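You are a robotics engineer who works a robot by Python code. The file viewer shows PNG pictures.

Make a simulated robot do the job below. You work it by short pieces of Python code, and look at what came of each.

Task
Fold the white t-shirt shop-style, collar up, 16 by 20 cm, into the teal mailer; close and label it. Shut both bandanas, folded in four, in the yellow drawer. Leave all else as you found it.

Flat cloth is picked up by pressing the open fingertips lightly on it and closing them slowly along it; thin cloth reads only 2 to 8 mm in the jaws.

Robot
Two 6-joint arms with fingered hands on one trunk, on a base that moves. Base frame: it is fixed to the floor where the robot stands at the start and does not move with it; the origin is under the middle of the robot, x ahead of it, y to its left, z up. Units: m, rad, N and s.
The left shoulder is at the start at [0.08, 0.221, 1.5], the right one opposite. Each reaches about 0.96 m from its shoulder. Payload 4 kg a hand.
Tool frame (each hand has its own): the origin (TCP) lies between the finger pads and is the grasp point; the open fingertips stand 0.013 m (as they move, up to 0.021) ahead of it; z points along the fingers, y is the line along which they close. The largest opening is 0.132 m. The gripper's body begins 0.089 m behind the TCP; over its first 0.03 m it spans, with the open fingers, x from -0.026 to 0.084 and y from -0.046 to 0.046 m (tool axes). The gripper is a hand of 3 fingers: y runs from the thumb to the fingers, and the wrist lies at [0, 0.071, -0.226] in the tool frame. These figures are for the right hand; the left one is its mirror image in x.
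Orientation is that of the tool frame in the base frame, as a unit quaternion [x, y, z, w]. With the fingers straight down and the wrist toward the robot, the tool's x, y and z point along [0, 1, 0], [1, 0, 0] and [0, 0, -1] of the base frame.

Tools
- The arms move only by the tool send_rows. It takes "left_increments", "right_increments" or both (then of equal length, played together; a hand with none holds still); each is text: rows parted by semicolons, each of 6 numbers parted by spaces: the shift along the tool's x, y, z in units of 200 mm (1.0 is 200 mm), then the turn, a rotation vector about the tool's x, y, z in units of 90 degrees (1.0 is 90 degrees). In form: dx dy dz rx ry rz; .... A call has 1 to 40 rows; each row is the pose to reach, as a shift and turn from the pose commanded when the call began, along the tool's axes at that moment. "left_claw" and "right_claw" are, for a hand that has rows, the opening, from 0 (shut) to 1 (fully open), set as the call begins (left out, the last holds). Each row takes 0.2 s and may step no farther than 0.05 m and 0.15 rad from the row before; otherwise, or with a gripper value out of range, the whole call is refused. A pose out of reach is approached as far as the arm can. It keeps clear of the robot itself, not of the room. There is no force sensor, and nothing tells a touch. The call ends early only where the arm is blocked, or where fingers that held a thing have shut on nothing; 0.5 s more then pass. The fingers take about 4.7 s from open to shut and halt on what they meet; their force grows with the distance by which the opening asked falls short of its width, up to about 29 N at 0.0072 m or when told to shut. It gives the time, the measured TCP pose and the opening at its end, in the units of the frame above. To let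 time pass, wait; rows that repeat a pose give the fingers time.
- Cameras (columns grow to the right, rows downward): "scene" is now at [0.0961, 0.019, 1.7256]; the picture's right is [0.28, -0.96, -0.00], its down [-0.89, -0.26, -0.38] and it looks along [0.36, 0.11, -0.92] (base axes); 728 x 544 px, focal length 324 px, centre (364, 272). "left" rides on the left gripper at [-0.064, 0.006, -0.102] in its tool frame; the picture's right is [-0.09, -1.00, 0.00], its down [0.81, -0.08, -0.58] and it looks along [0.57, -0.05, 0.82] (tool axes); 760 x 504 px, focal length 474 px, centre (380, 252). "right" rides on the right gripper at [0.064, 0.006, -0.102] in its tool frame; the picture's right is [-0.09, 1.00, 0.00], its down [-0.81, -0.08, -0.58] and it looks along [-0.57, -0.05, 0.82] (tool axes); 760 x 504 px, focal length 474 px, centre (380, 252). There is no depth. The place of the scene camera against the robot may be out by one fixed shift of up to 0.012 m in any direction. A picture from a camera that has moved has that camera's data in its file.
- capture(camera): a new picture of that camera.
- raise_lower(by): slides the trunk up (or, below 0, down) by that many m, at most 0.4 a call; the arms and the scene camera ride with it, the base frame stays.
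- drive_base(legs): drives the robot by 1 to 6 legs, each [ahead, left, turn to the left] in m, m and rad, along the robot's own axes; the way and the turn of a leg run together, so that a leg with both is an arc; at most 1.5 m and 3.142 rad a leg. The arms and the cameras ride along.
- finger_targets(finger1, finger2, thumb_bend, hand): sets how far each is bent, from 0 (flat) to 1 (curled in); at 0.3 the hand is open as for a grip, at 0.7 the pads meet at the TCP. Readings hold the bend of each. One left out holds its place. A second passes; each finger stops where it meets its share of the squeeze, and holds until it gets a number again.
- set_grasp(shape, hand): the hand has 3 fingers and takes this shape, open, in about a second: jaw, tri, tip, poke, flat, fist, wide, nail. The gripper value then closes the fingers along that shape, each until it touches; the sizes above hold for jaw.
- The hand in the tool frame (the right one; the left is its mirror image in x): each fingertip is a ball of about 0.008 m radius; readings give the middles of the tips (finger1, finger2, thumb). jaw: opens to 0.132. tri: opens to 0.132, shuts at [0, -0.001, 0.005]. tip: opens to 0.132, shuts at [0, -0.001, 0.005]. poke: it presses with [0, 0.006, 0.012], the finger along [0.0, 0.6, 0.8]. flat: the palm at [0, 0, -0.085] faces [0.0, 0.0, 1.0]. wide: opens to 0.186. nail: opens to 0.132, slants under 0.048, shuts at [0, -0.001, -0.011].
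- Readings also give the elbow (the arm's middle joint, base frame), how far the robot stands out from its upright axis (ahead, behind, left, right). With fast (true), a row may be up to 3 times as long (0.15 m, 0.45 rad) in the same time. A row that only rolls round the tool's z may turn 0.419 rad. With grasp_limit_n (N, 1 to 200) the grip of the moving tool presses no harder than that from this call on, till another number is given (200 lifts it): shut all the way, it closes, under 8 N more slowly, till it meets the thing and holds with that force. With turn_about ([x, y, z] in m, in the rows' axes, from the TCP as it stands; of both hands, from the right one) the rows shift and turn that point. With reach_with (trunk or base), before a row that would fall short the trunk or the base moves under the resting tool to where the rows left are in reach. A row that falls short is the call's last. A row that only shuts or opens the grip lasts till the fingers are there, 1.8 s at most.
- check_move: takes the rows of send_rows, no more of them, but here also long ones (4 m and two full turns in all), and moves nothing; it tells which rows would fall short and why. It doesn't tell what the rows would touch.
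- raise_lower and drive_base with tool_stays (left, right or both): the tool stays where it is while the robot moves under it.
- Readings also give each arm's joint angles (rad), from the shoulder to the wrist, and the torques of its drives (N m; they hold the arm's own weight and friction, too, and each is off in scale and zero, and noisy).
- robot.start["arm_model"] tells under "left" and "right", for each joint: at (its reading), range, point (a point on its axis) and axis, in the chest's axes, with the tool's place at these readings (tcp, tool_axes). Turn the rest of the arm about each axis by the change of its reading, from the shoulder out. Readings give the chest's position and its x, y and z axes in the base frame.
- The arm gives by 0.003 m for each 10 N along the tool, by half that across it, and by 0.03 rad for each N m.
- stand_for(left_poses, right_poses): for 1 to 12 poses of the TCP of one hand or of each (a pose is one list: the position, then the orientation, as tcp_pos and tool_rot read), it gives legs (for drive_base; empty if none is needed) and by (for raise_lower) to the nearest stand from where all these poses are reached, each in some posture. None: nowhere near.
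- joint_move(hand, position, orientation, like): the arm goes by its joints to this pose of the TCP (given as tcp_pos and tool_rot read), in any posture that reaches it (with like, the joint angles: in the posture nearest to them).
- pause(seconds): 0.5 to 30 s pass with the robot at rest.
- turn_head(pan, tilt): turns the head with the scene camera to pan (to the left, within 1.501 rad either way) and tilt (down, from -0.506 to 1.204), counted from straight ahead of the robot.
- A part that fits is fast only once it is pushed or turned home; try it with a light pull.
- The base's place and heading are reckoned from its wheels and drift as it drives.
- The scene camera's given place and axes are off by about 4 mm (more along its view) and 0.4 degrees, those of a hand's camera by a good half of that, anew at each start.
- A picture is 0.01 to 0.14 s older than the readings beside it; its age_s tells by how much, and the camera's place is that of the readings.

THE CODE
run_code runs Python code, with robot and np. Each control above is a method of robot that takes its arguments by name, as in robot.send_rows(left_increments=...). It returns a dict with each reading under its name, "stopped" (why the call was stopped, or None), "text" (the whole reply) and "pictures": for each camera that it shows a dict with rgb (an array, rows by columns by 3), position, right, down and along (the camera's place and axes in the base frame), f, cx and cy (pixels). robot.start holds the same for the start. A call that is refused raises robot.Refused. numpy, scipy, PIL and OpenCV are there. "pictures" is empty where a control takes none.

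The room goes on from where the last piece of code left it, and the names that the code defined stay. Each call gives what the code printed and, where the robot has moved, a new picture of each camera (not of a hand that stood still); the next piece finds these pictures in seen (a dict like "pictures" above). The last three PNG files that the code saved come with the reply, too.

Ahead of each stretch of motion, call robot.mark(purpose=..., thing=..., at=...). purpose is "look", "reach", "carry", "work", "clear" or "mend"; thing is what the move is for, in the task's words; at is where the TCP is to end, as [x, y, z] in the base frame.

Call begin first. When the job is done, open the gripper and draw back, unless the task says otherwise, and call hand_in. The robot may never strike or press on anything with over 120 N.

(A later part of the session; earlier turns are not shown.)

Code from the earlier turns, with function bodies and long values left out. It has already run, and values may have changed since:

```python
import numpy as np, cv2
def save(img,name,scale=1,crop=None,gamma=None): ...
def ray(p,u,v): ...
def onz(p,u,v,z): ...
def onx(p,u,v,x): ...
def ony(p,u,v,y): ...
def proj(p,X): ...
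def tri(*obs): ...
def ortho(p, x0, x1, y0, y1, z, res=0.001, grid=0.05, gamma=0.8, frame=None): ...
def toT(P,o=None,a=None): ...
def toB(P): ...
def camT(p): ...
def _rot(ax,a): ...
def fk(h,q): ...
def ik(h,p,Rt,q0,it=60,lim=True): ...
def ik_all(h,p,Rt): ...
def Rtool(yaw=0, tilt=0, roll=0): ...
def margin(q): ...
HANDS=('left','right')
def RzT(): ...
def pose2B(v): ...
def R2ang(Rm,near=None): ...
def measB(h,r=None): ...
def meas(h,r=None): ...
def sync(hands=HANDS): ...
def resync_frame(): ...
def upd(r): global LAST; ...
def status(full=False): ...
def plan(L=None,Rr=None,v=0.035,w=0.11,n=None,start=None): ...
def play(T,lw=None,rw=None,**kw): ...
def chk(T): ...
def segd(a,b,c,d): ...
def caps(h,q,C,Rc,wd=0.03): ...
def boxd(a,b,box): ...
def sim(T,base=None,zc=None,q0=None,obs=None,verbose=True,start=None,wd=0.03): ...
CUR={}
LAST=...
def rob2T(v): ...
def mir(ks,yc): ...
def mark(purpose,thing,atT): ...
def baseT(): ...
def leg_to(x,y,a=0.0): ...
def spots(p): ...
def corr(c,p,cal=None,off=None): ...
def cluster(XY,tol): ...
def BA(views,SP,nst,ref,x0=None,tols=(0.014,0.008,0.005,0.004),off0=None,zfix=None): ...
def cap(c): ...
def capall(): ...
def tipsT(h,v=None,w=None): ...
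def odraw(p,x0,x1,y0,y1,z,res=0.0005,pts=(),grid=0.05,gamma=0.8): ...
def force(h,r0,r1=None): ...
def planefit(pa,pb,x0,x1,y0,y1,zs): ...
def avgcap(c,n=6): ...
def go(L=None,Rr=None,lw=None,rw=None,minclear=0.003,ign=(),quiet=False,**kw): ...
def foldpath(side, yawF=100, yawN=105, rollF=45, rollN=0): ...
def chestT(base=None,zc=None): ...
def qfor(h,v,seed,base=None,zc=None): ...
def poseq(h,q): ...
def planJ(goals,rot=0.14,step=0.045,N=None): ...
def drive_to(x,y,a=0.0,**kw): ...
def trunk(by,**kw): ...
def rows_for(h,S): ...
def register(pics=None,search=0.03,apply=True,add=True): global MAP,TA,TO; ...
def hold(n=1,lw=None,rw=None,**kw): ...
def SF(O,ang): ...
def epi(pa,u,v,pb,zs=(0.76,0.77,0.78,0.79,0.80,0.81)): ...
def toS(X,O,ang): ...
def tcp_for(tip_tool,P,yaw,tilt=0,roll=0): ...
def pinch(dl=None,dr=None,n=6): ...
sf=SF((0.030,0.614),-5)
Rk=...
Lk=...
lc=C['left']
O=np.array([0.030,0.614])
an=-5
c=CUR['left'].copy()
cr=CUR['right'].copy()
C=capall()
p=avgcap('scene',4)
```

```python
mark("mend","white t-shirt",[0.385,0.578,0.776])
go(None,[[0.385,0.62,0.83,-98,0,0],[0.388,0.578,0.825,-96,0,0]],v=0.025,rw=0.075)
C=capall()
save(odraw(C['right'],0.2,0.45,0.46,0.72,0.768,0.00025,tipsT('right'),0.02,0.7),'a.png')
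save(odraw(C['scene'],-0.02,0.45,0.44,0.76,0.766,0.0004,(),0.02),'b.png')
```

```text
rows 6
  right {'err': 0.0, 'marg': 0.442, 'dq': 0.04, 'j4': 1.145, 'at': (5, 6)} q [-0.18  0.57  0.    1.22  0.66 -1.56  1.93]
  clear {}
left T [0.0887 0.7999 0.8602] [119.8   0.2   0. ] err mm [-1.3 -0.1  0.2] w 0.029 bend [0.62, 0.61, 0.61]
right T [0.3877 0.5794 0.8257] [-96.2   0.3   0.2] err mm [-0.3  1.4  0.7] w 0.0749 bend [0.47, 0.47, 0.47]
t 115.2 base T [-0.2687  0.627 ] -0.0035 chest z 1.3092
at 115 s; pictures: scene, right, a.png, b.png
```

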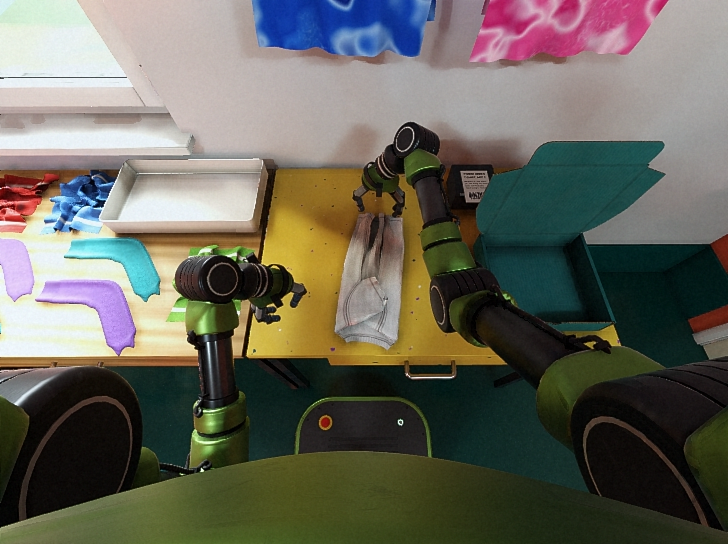

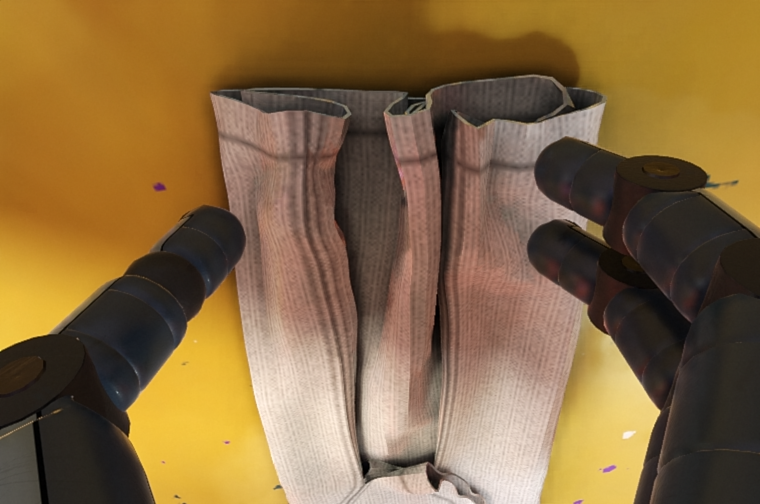

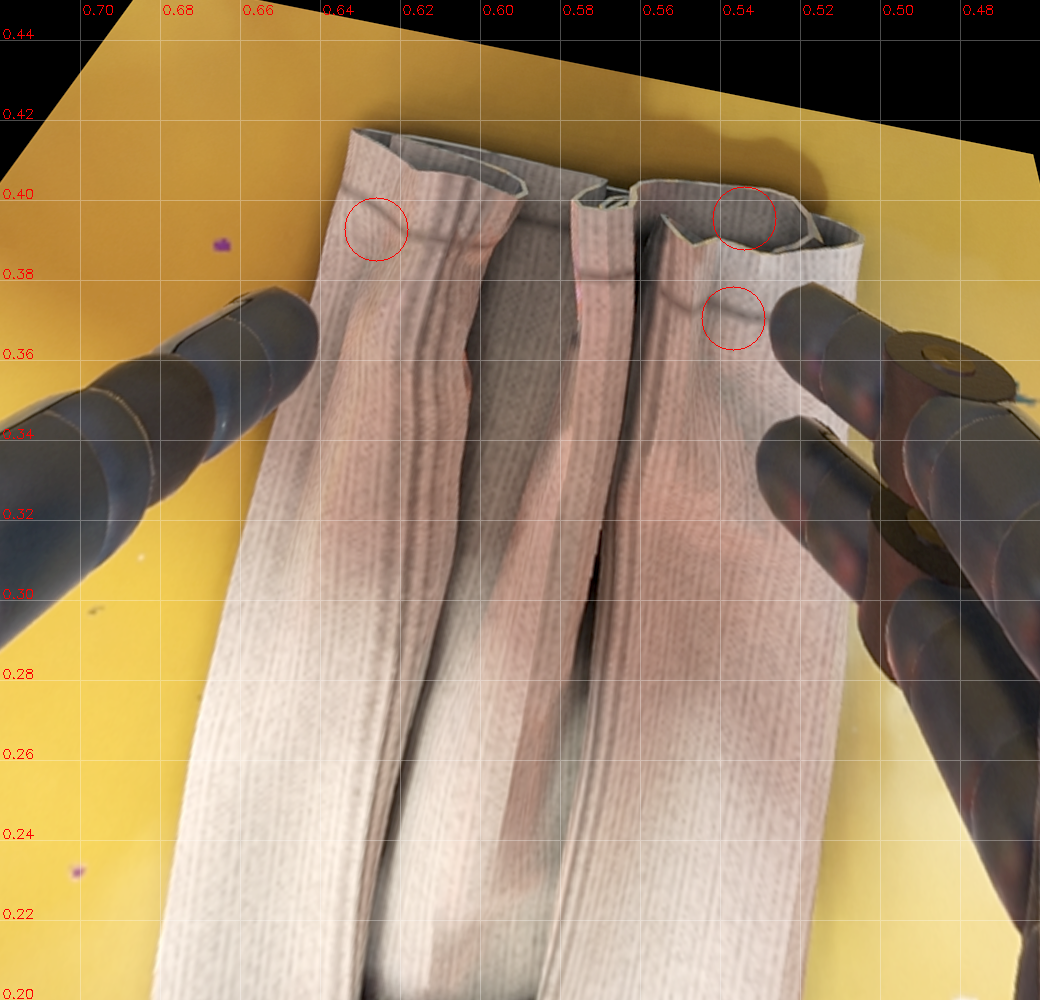

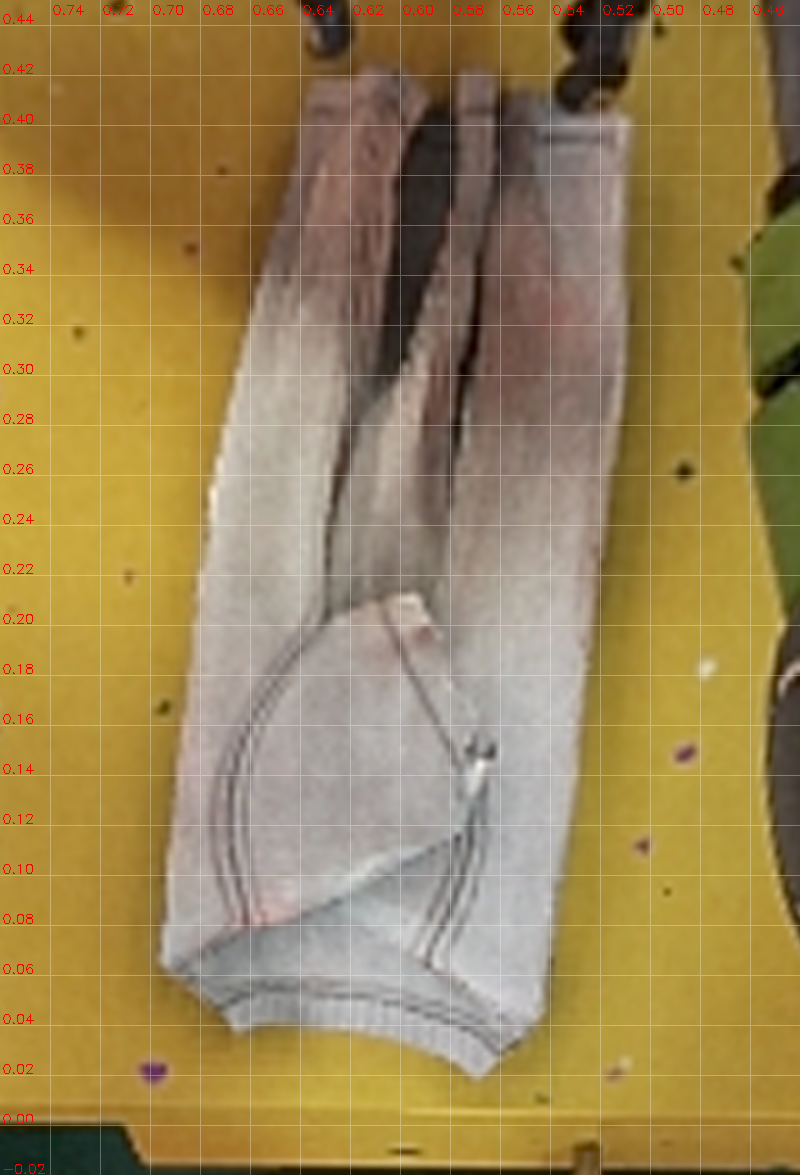

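```python
print(LAST['right_fingertips'])
go(None,[[0.372,0.577,0.795,-96,0,0],[0.370,0.577,0.7752,-96,0,0]],v=[0.02,0.008],quiet=True)
T={'right':CUR['right']+np.linspace(0,1,7)[1:,None]*np.array([0.002,0.017,0,0,0,0])}
play(T,rw=0.110); status(); print(LAST['right_fingertips'])
C=capall()
save(odraw(C['right'],0.2,0.45,0.46,0.72,0.768,0.00025,tipsT('right'),0.02,0.7),'a.png')
save(odraw(C['scene'],-0.02,0.45,0.44,0.76,0.766,0.0004,(),0.02),'b.png')
```

```text
[[0.0125, 0.0445, 0.0041], [-0.0125, 0.0444, 0.0048], [-0.0001, -0.0468, 0.0036]]
left T [0.0886 0.8    0.8602] [119.8   0.2   0. ] err mm [-1.4 -0.   0.2] w 0.029 bend [0.62, 0.61, 0.61]
right T [0.3703 0.5783 0.7782] [-96.2   0.3  -0. ] err mm [0.3 1.3 3. ] w 0.0749 bend [0.47, 0.47, 0.47]
t 116.7 base T [-0.2687  0.627 ] -0.0035 chest z 1.3093
left T [0.0891 0.8002 0.8599] [119.8   0.2   0. ] err mm [-0.9  0.2 -0.1] w 0.029 bend [0.62, 0.61, 0.61]
right T [0.3717 0.5946 0.7776] [-96.3   0.2  -0.4] err mm [-0.3  0.6  2.4] w 0.0578 bend [0.5, 0.51, 0.54]
t 118.6 base T [-0.2687  0.627 ] -0.0035 chest z 1.3092
[[0.0119, 0.0414, 0.0049], [-0.0117, 0.0393, 0.0047], [0.0001, -0.0345, 0.0027]]
at 119 s; pictures: scene, right, a.png, b.png
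```

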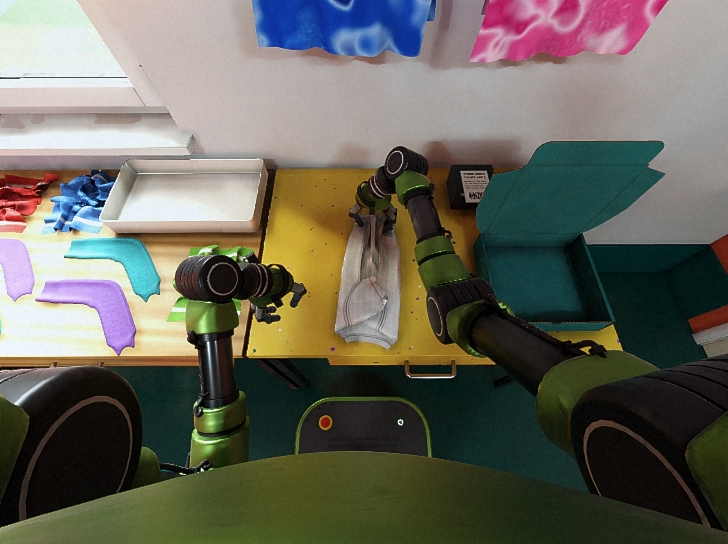

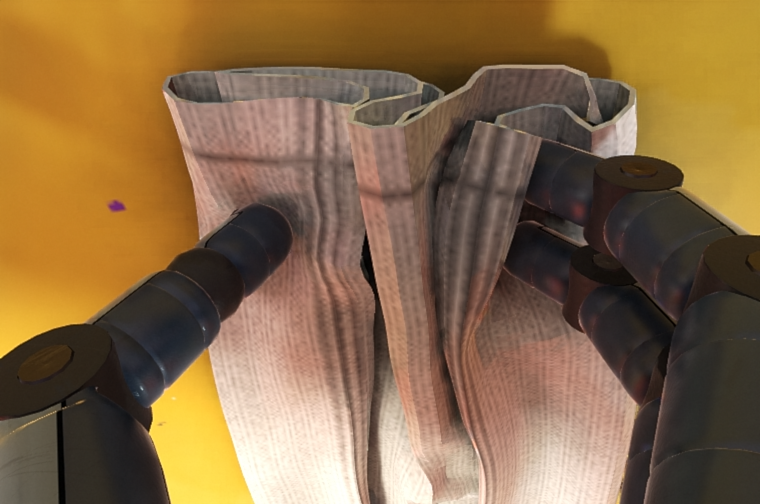

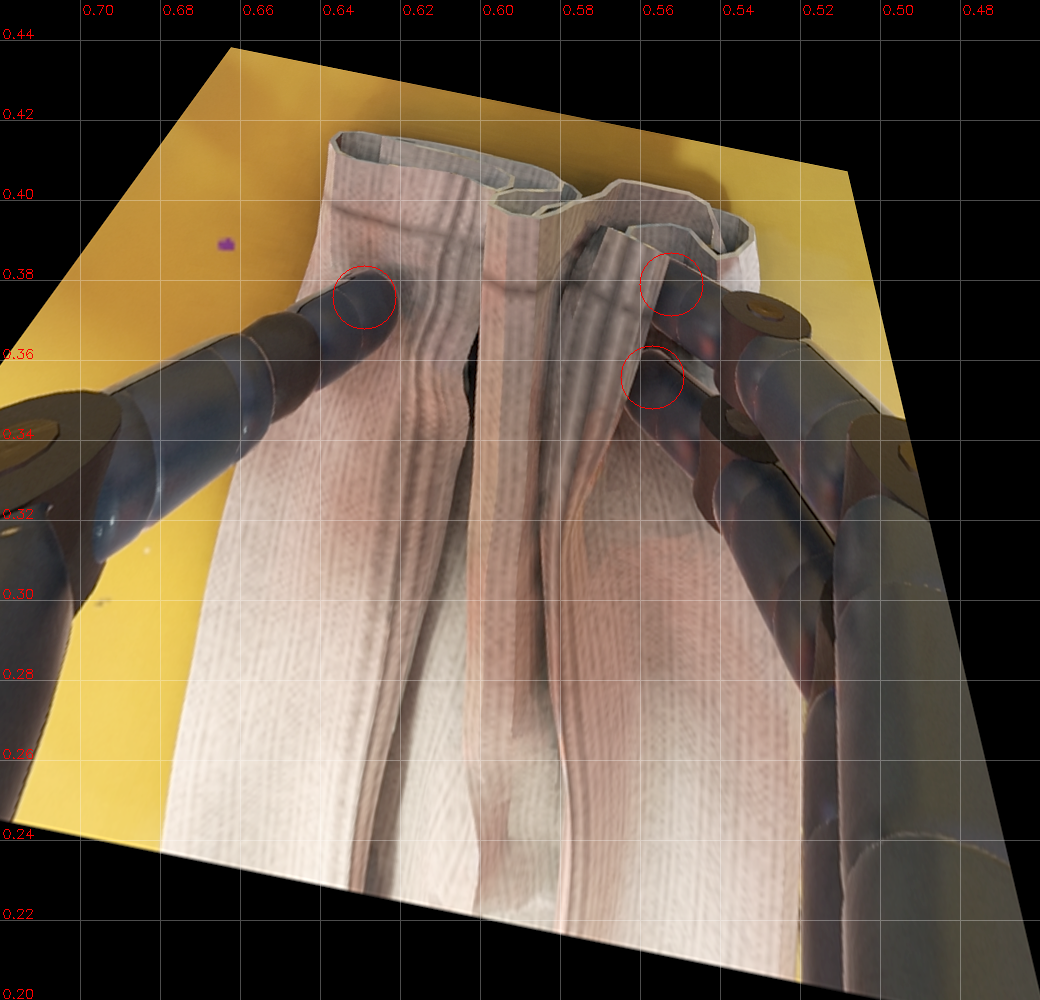

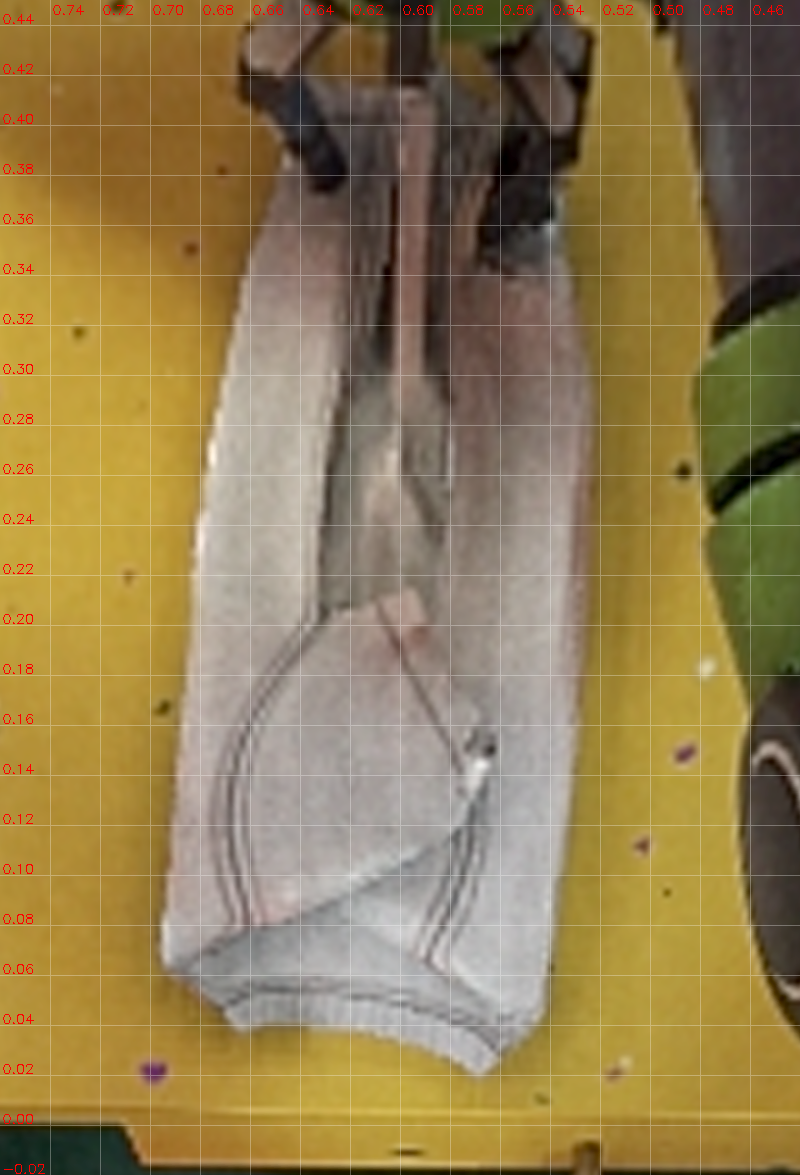

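```python
go(None,[CUR['right']+np.array([0,0,0.0022,0,0,0])],n=[4],quiet=True); print(LAST['right_fingertips'])
C=capall()
save(odraw(C['right'],0.2,0.45,0.46,0.72,0.768,0.00025,tipsT('right'),0.02,0.7),'a.png')
```

```text
left T [0.0891 0.8002 0.86  ] [119.8   0.2   0. ] err mm [-0.9  0.2  0. ] w 0.029 bend [0.62, 0.61, 0.61]
right T [0.3713 0.5945 0.7785] [-96.3   0.2  -0.3] err mm [-0.7  0.5  1.1] w 0.0557 bend [0.51, 0.52, 0.54]
t 120.3 base T [-0.2687  0.627 ] -0.0035 chest z 1.3092
[[0.0123, 0.0391, 0.0056], [-0.0113, 0.0379, 0.0051], [-0.0002, -0.0349, 0.0038]]
at 120 s; pictures: scene, a.png
```

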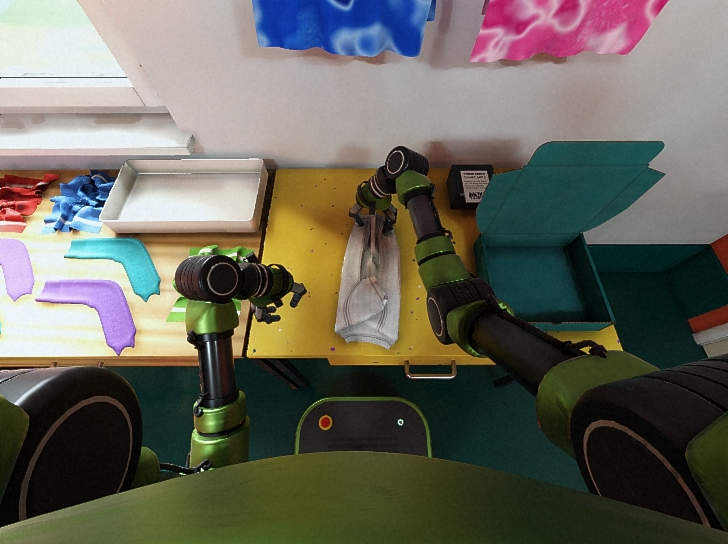

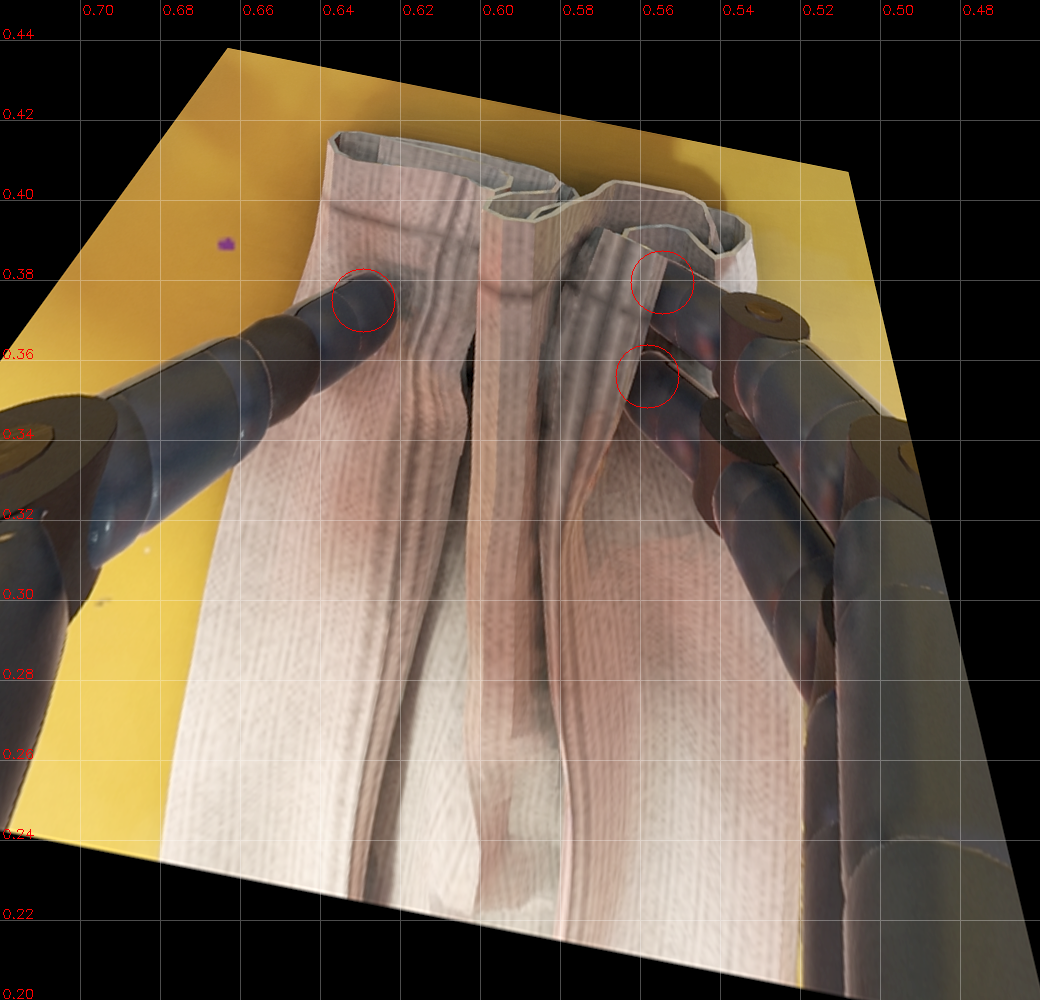

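```python
print(LAST['text'][:300])
r=go(None,[CUR['right']+np.array([0,0.002,0.0012,0,0,0])],n=[5],rw=0.115,quiet=True); print(LAST['right_fingertips'])
C=capall()
save(odraw(C['right'],0.2,0.45,0.46,0.72,0.768,0.00025,tipsT('right'),0.02,0.7),'a.png')
```

```text
t: 120.3
left_tcp_pos: [0.3086, 0.6734, 0.86]
left_tool_rot: [-0.326, 0.945, 0.0, 0.002]
left_gripper_width: 0.029
left_shape: jaw
left_bend: [0.62, 0.61, 0.61]
left_fingertips: [[-0.0123, 0.0214, 0.0044], [0.0129, 0.0214, 0.0048], [-0.0008, -0.0229, 0.0039]]
left_joint angles: [0.052, -0.293, 0.0, 
left T [0.0892 0.8002 0.8599] [119.8   0.2   0. ] err mm [-0.8  0.2 -0.1] w 0.029 bend [0.62, 0.61, 0.61]
right T [0.3715 0.5965 0.7793] [-96.2   0.1  -0.2] err mm [-0.5  0.5  0.7] w 0.1058 bend [0.37, 0.38, 0.39]
t 123.2 base T [-0.2687  0.627 ] -0.0035 chest z 1.3092
[[0.0121, 0.0624, 0.0072], [-0.0123, 0.0604, 0.0047], [0.0002, -0.0596, 0.0033]]
at 123 s; pictures: scene, right, a.png
```

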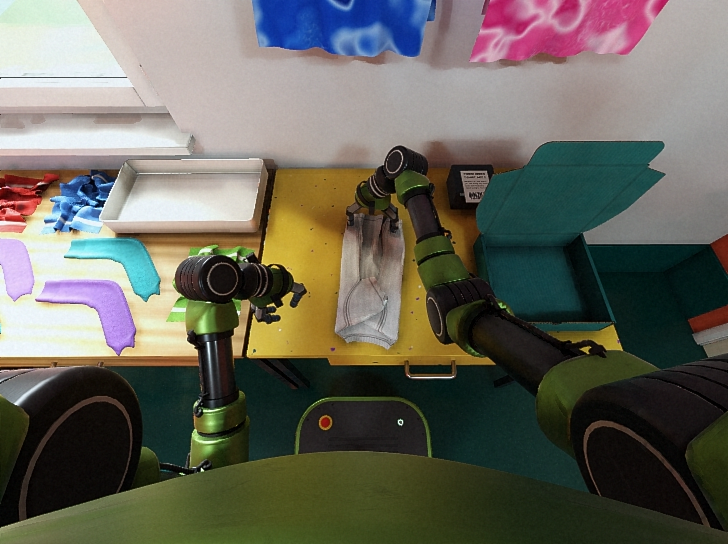

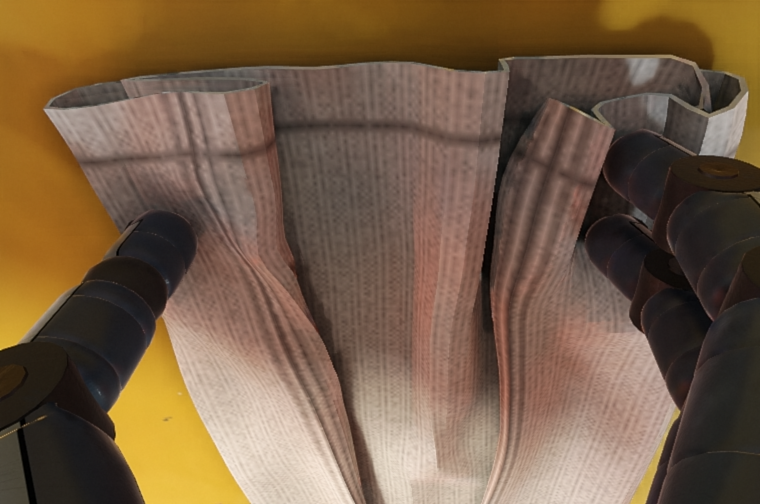

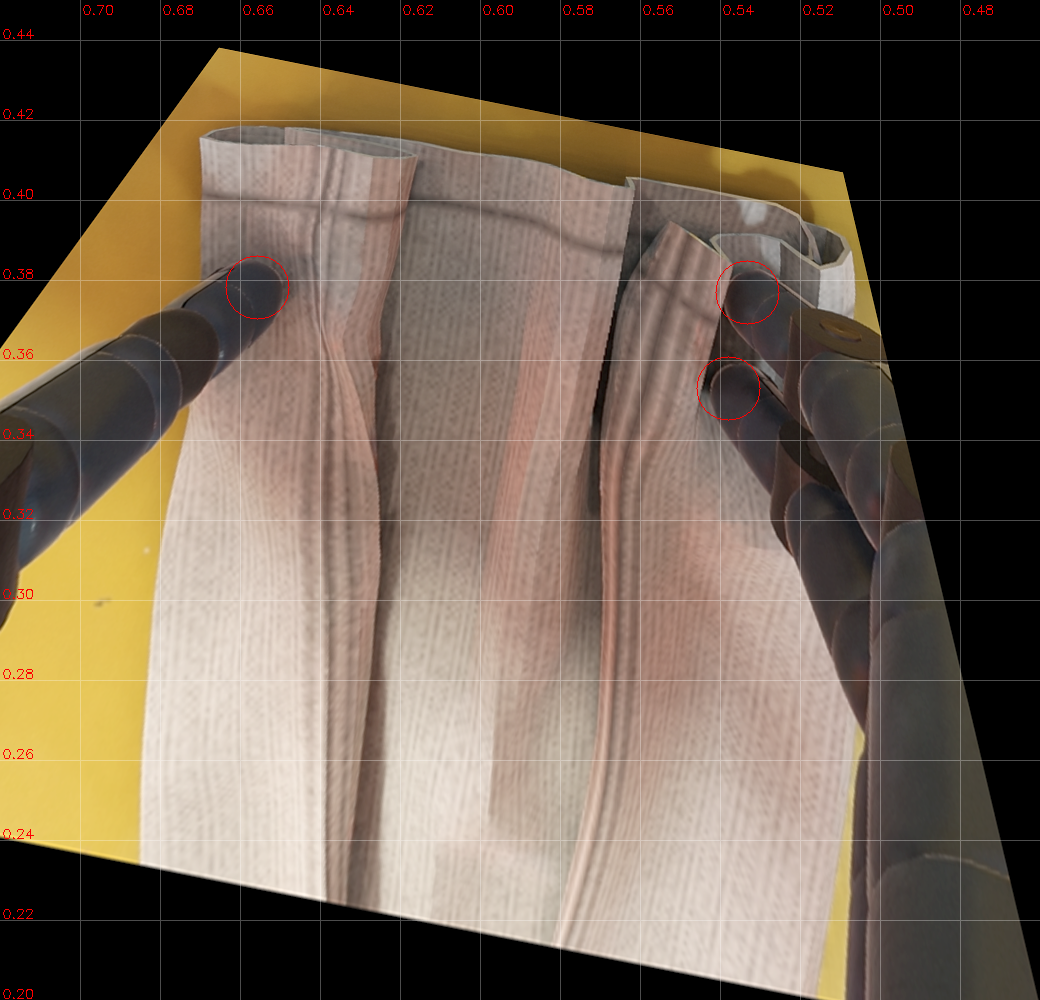

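```python
sf=SF((0.033,0.616),-5)
def halfpath(roll,dy=0,endtilt=-22,N=0.058):
    L=[];Rr=[]
    for u,z,t,k in((0.04,0.778,0,0),(0.085,0.86,0,0.2),(0.19,0.905,-8,0.6),(0.28,0.87,-16,1),(0.335,0.80,endtilt,1)):
        L.append(sf(u,N,z,-185+dy*k,t,-roll)); Rr.append(sf(u,-N,z,175-dy*k*0.3,t,roll))
    return L,Rr
for roll,dy,zc,bx in((6,5,1.31,-0.269),(8,8,1.31,-0.269),(6,8,1.28,-0.269),(6,8,1.28,-0.30)):
    L,Rr=halfpath(roll,dy); st={'left':np.array(L[0]),'right':np.array(Rr[0])}
    print('--',roll,dy,zc,bx)
    b=[bx,0.627,0]
    q0={h:qfor(h,st[h],[-0.8,-0.4,0,2.3,-0.6,-1.3,-1.9],b,zc) for h in HANDS}; print(q0)
    sim(plan(L[1:],Rr[1:],start=st),b,zc,q0)
```

```text
-- 6 5 1.31 -0.269
{'left': array([-0.647 , -0.3556,  0.    ,  2.2102, -0.2994, -1.2078, -2.5307]), 'right': array([-0.6208, -0.4046,  0.    ,  2.2481, -0.3782, -1.2605, -2.3882])}
rows 13
  left {'err': 0.0, 'marg': 0.175, 'dq': 0.186, 'j4': 1.013, 'at': (12, 7)} q [-0.3   0.66  0.    1.01  0.01 -1.35 -2.83]
  right {'err': 0.0, 'marg': 0.161, 'dq': 0.169, 'j4': 1.172, 'at': (12, 7)} q [-0.19  0.57  0.    1.17 -0.03 -1.44 -2.84]
  clear {'arms': (0.038, 10, 'wrist', 'wrist')}
-- 8 8 1.31 -0.269
{'left': array([-0.621 , -0.3695,  0.    ,  2.2166, -0.2618, -1.176 , -2.54  ]), 'right': array([-0.5921, -0.4181,  0.    ,  2.2548, -0.3398, -1.2286, -2.398 ])}
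rows 13
  left {'err': 0.0, 'marg': 0.219, 'dq': 0.186, 'j4': 1.019, 'at': (12, 7)} q [-0.29  0.66  0.    1.02  0.01 -1.35 -2.78]
  right {'err': 0.0, 'marg': 0.168, 'dq': 0.169, 'j4': 1.176, 'at': (12, 7)} q [-0.17  0.57  0.    1.18 -0.   -1.43 -2.83]
  clear {'arms': (0.05, 12, 'wrist', 'wrist')}
-- 6 8 1.28 -0.269
{'left': array([-0.6467, -0.3359,  0.    ,  2.2852, -0.2901, -1.2983, -2.56  ]), 'right': array([-0.6206, -0.3854,  0.    ,  2.3242, -0.3686, -1.3493, -2.4245])}
rows 13
  left {'err': 0.0, 'marg': 0.201, 'dq': 0.177, 'j4': 1.087, 'at': (2, 4)} q [-0.3   0.67  0.    1.09 -0.03 -1.44 -2.78]
  right {'err': 0.0, 'marg': 0.147, 'dq': 0.166, 'j4': 1.241, 'at': (2, 4)} q [-0.19  0.58  0.    1.24 -0.04 -1.52 -2.83]
  clear {'arms': (0.033, 12, 'wrist', 'wrist')}
-- 6 8 1.28 -0.3
{'left': array([-0.5773, -0.2631,  0.    ,  2.2285, -0.2454, -1.2968, -2.6288]), 'right': array([-0.5492, -0.3094,  0.    ,  2.269 , -0.3265, -1.3462, -2.4956])}
rows 13
  left {'err': 0.0, 'marg': 0.214, 'dq': 0.201, 'j4': 0.883, 'at': (12, 7)} q [-0.29  0.78  0.    0.88 -0.02 -1.35 -2.79]
  right {'err': 0.0, 'marg': 0.166, 'dq': 0.176, 'j4': 1.068, 'at': (12, 7)} q [-0.18  0.68  0.    1.07 -0.04 -1.45 -2.84]
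  clear {'arms': (0.033, 11, 'wrist', 'wrist')}
at 123 s; pictures: none, as the robot has not moved
```

```python
mark("clear","white t-shirt",[0.36,0.58,0.83])
go(None,[CUR['right']+np.array([-0.003,0,0.05,0,0,0])],v=0.02,quiet=True)
seed=[-0.6,-0.35,0,2.2,-0.3,-1.2,-2.5]
T=planJ({'left':[(sf(0.05,0.085,0.84,-185,0,-6),seed)],'right':[(sf(0.05,-0.085,0.84,175,0,6),seed)]},rot=0.28,step=0.07)
q,res,m=sim(T,wd=0.08); print(T['left'][:,2].min(),T['right'][:,2].min())
assert all(res[h]['err']<1e-3 for h in HANDS) and all(x[0]>0.01 for x in m.values()) and min(T['left'][:,2].min(),T['right'][:,2].min())>0.815
mark("reach","white t-shirt",T['left'][-1])
play(T,lw=0.034,rw=0.034,fast=True); status()
C=capall(); p=avgcap('scene',4)
save(odraw(p,-0.02,0.45,0.44,0.76,0.766,0.0004,(),0.02),'a.png')
```

```text
left T [0.0892 0.8002 0.8599] [119.8   0.2   0. ] err mm [-0.8  0.2 -0.1] w 0.029 bend [0.62, 0.61, 0.61]
right T [0.3694 0.5963 0.8286] [-96.2   0.2  -0.1] err mm [0.4 0.3 0. ] w 0.115 bend [0.35, 0.35, 0.35]
t 124.5 base T [-0.2687  0.627 ] -0.0035 chest z 1.3092
rows 22
  left {'err': 0.0, 'marg': 0.152, 'dq': 0.241, 'j4': 2.373, 'at': (0, 4)} q [-0.53 -0.32  0.    2.37 -0.21 -1.37 -2.69]
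  right {'err': 0.0, 'marg': 0.147, 'dq': 0.221, 'j4': 1.322, 'at': (21, 4)} q [-0.5  -0.38  0.    2.42 -0.29 -1.41 -2.57]
  clear {'arms': (-0.016, 15, 'th', 'f')}
0.84 0.8209058104856937
Traceback (most recent call last):
  File "code63", line 7, in <module>
    assert all(res[h]['err']<1e-3 for h in HANDS) and all(x[0]>0.01 for x in m.values()) and min(T['left'][:,2].min(),T['right'][:,2].min())>0.815
           ^^^^^^^^^^^^^^^^^^^^^^^^^^^^^^^^^^^^^^^^^^^^^^^^^^^^^^^^^^^^^^^^^^^^^^^^^^^^^^^^^^^^^^^^^^^^^^^^^^^^^^^^^^^^^^^^^^^^^^^^^^^^^^^^^^^^^^^
AssertionError
at 125 s; pictures: scene, right
```

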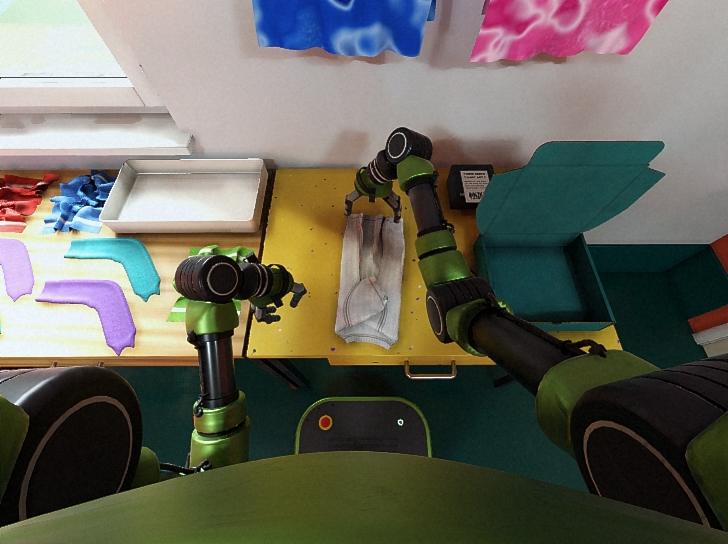

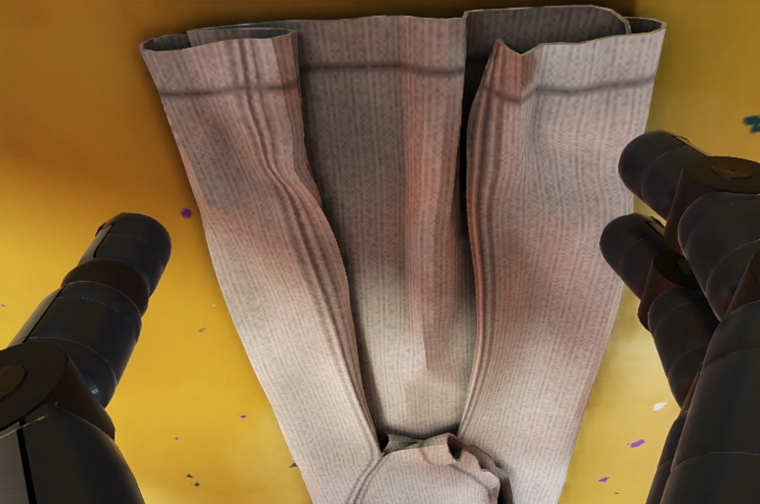

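```python
p=avgcap('scene',4); PSTRIP=p
save(odraw(p,-0.02,0.45,0.44,0.76,0.766,0.0004,(),0.02),'a.png')
T=planJ({'left':[(sf(0.07,0.17,0.87,-140,15,0),[-0.3,-0.3,0,2.3,-0.5,-1.4,-2.0]),(sf(0.05,0.085,0.84,-185,0,-6),seed)],
         'right':[(sf(0.09,-0.15,0.87,130,15,0),[-0.3,-0.3,0,2.3,-0.5,-1.4,-2.0]),(sf(0.05,-0.085,0.84,175,0,6),seed)]},rot=0.28,step=0.07)
q,res,m=sim(T,wd=0.05); print(T['left'][:,2].min(),T['right'][:,2].min())
assert all(res[h]['err']<1e-3 for h in HANDS) and all(x[0]>0.015 for x in m.values()) and min(T['left'][:,2].min(),T['right'][:,2].min())>0.815
mark("reach","white t-shirt",T['left'][-1])
play(T,lw=0.034,rw=0.034,fast=True); status()
C=capall()
```

```text
rows 26
  left {'err': 0.0, 'marg': 0.137, 'dq': 0.212, 'j4': 2.373, 'at': (20, 4)} q [-0.53 -0.32  0.    2.37 -0.21 -1.37 -2.69]
  right {'err': 0.0, 'marg': 0.13, 'dq': 0.194, 'j4': 1.342, 'at': (21, 4)} q [-0.5  -0.38  0.    2.42 -0.29 -1.41 -2.57]
  clear {}
0.84 0.8188157142191947
left T [0.0894 0.6961 0.8405] [-185.     0.3   -5.7] err mm [-0.8 -0.2  0.5] w 0.0348 bend [0.6, 0.6, 0.59]
right T [0.0752 0.5277 0.84  ] [174.9   0.    5.9] err mm [-0.2  0.7  0. ] w 0.0336 bend [0.6, 0.6, 0.6]
t 130.4 base T [-0.2687  0.627 ] -0.0035 chest z 1.3092
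at 130 s; pictures: scene, right, left, a.png
```

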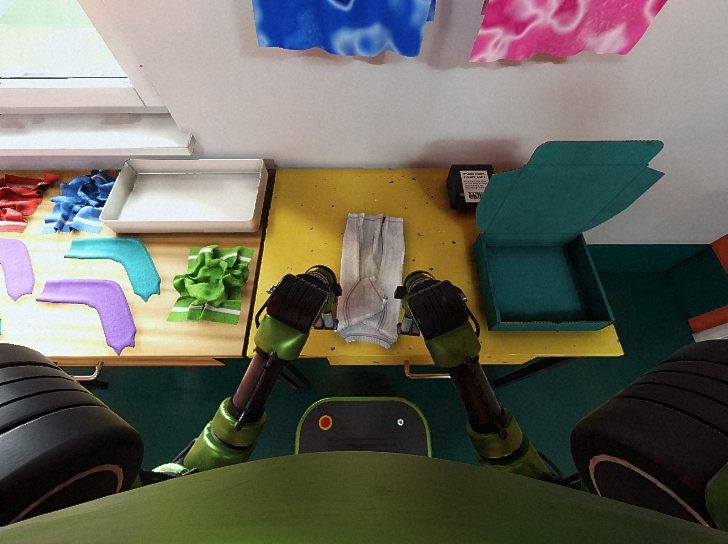

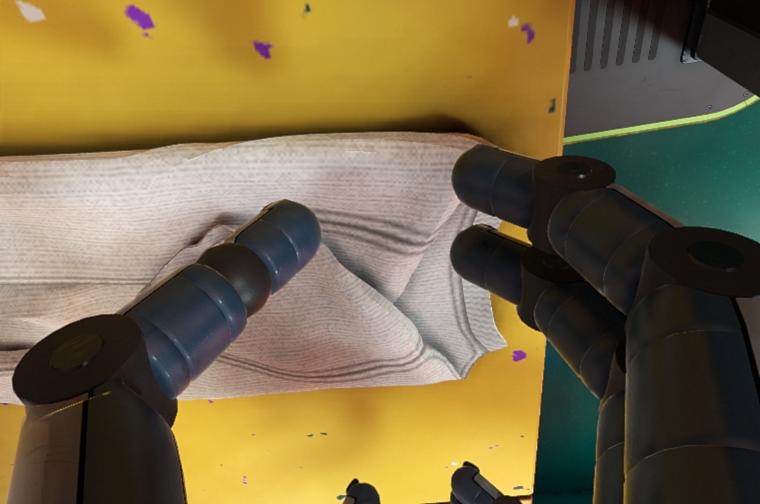

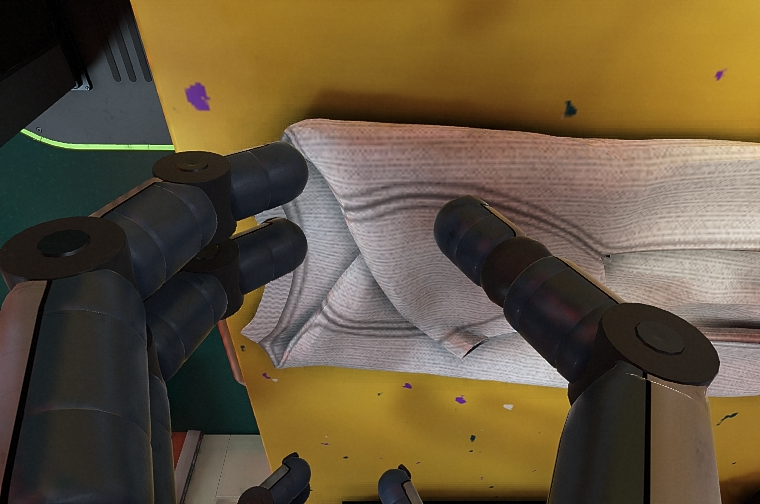

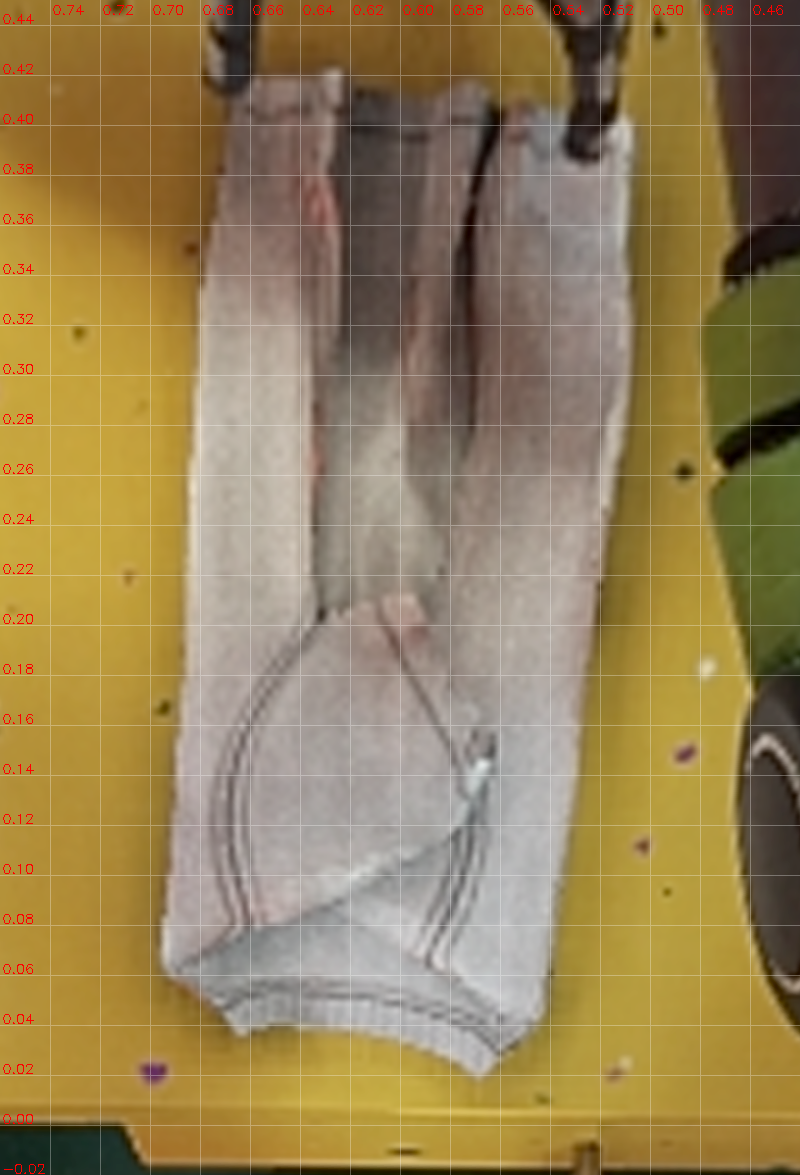

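```python
go([[0.086,0.675,0.81,-186,0,-4],[0.085,0.671,0.7738,-186,0,-4]],[[0.071,0.553,0.81,174,0,4],[0.070,0.558,0.7738,174,0,4]],v=[0.02,0.01])
C=capall()
save(np.hstack([odraw(C['left'],0.0,0.18,0.6,0.73,0.768,0.0002,tipsT('left'),0.02),odraw(C['right'],0.0,0.18,0.5,0.63,0.768,0.0002,tipsT('right'),0.02)]),'a.png')
```

```text
rows 7
  left {'err': 0.0, 'marg': 0.221, 'dq': 0.05, 'j4': 2.186, 'at': (0, 4)} q [-0.65 -0.33  0.    2.19 -0.31 -1.22 -2.56]
  right {'err': 0.0, 'marg': 0.178, 'dq': 0.069, 'j4': 2.221, 'at': (0, 4)} q [-0.66 -0.38  0.    2.22 -0.43 -1.3  -2.35]
  clear {'arms': (0.033, 6, 'wrist', 'wrist')}
left T [0.084  0.6709 0.777 ] [-185.9    0.1   -4.3] err mm [-1.  -0.1  3.2] w 0.035 bend [0.6, 0.6, 0.59]
right T [0.0698 0.5584 0.777 ] [173.8   0.3   4. ] err mm [-0.2  0.4  3.2] w 0.0341 bend [0.6, 0.6, 0.6]
t 132.4 base T [-0.2687  0.627 ] -0.0035 chest z 1.3095
at 135 s; pictures: scene, right, left, a.png
```

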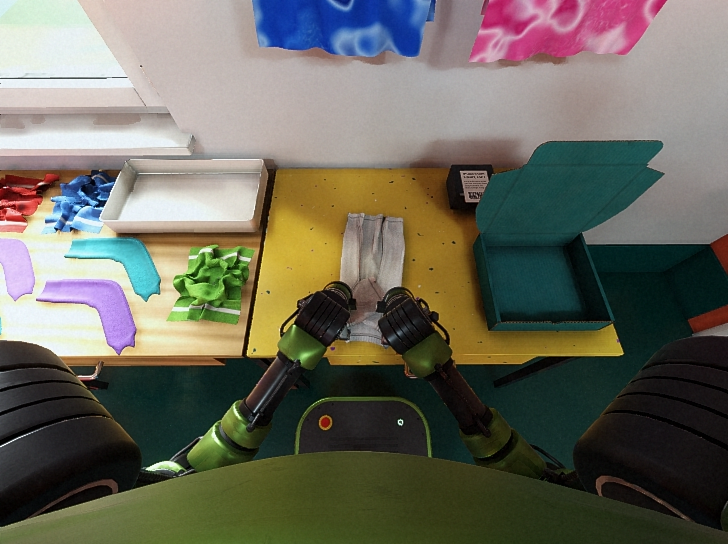

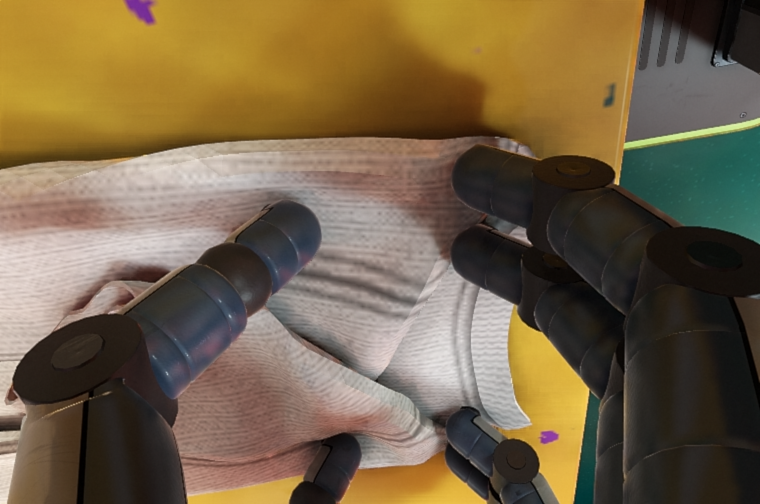

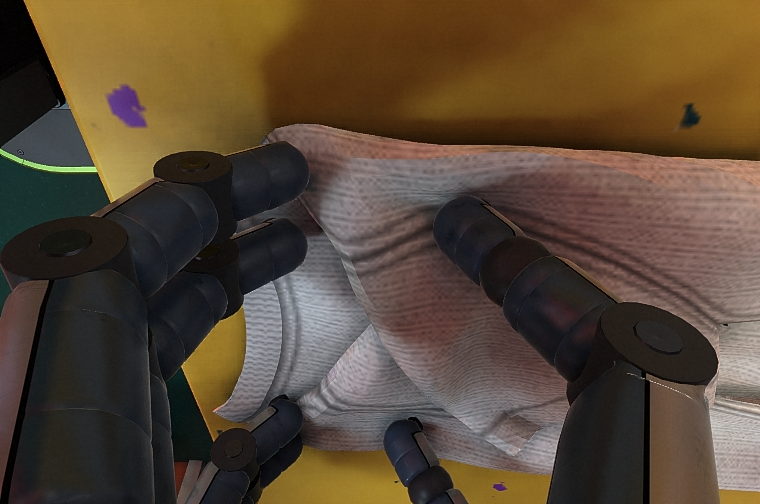

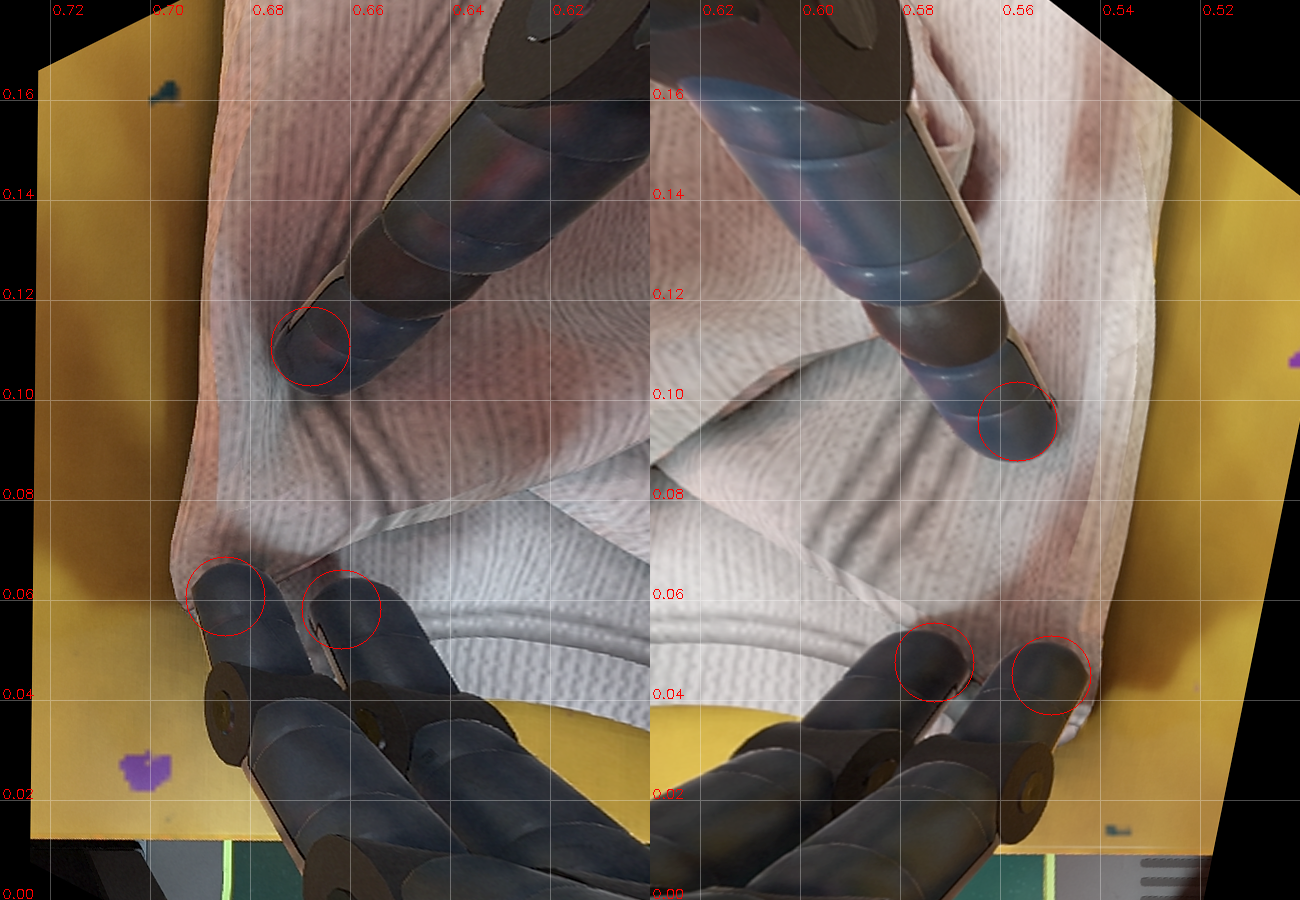

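```python
mark("work","white t-shirt",CUR['left'])
pinch([0.007,-0.0007,0.0005],[0.007,-0.0007,0.0005])
C=capall(); p=avgcap('scene',4)
save(odraw(p,-0.02,0.45,0.44,0.76,0.766,0.0004,(),0.02),'a.png')
```

```text
left T [0.0909 0.6698 0.7762] [-185.9    0.3   -4.3] err mm [-1.1 -0.5  1.9] w 0.0019 bend [0.71, 0.71, 0.73]
right T [0.0759 0.5586 0.7767] [173.8   0.1   4. ] err mm [-1.1  1.3  2.4] w 0.0 bend [0.71, 0.72, 0.69]
t 137.8 base T [-0.2687  0.627 ] -0.0035 chest z 1.3091
left gap mm [13.8 11.2]
right gap mm [15.7 13.1]
at 138 s; pictures: scene, right, left, a.png
```

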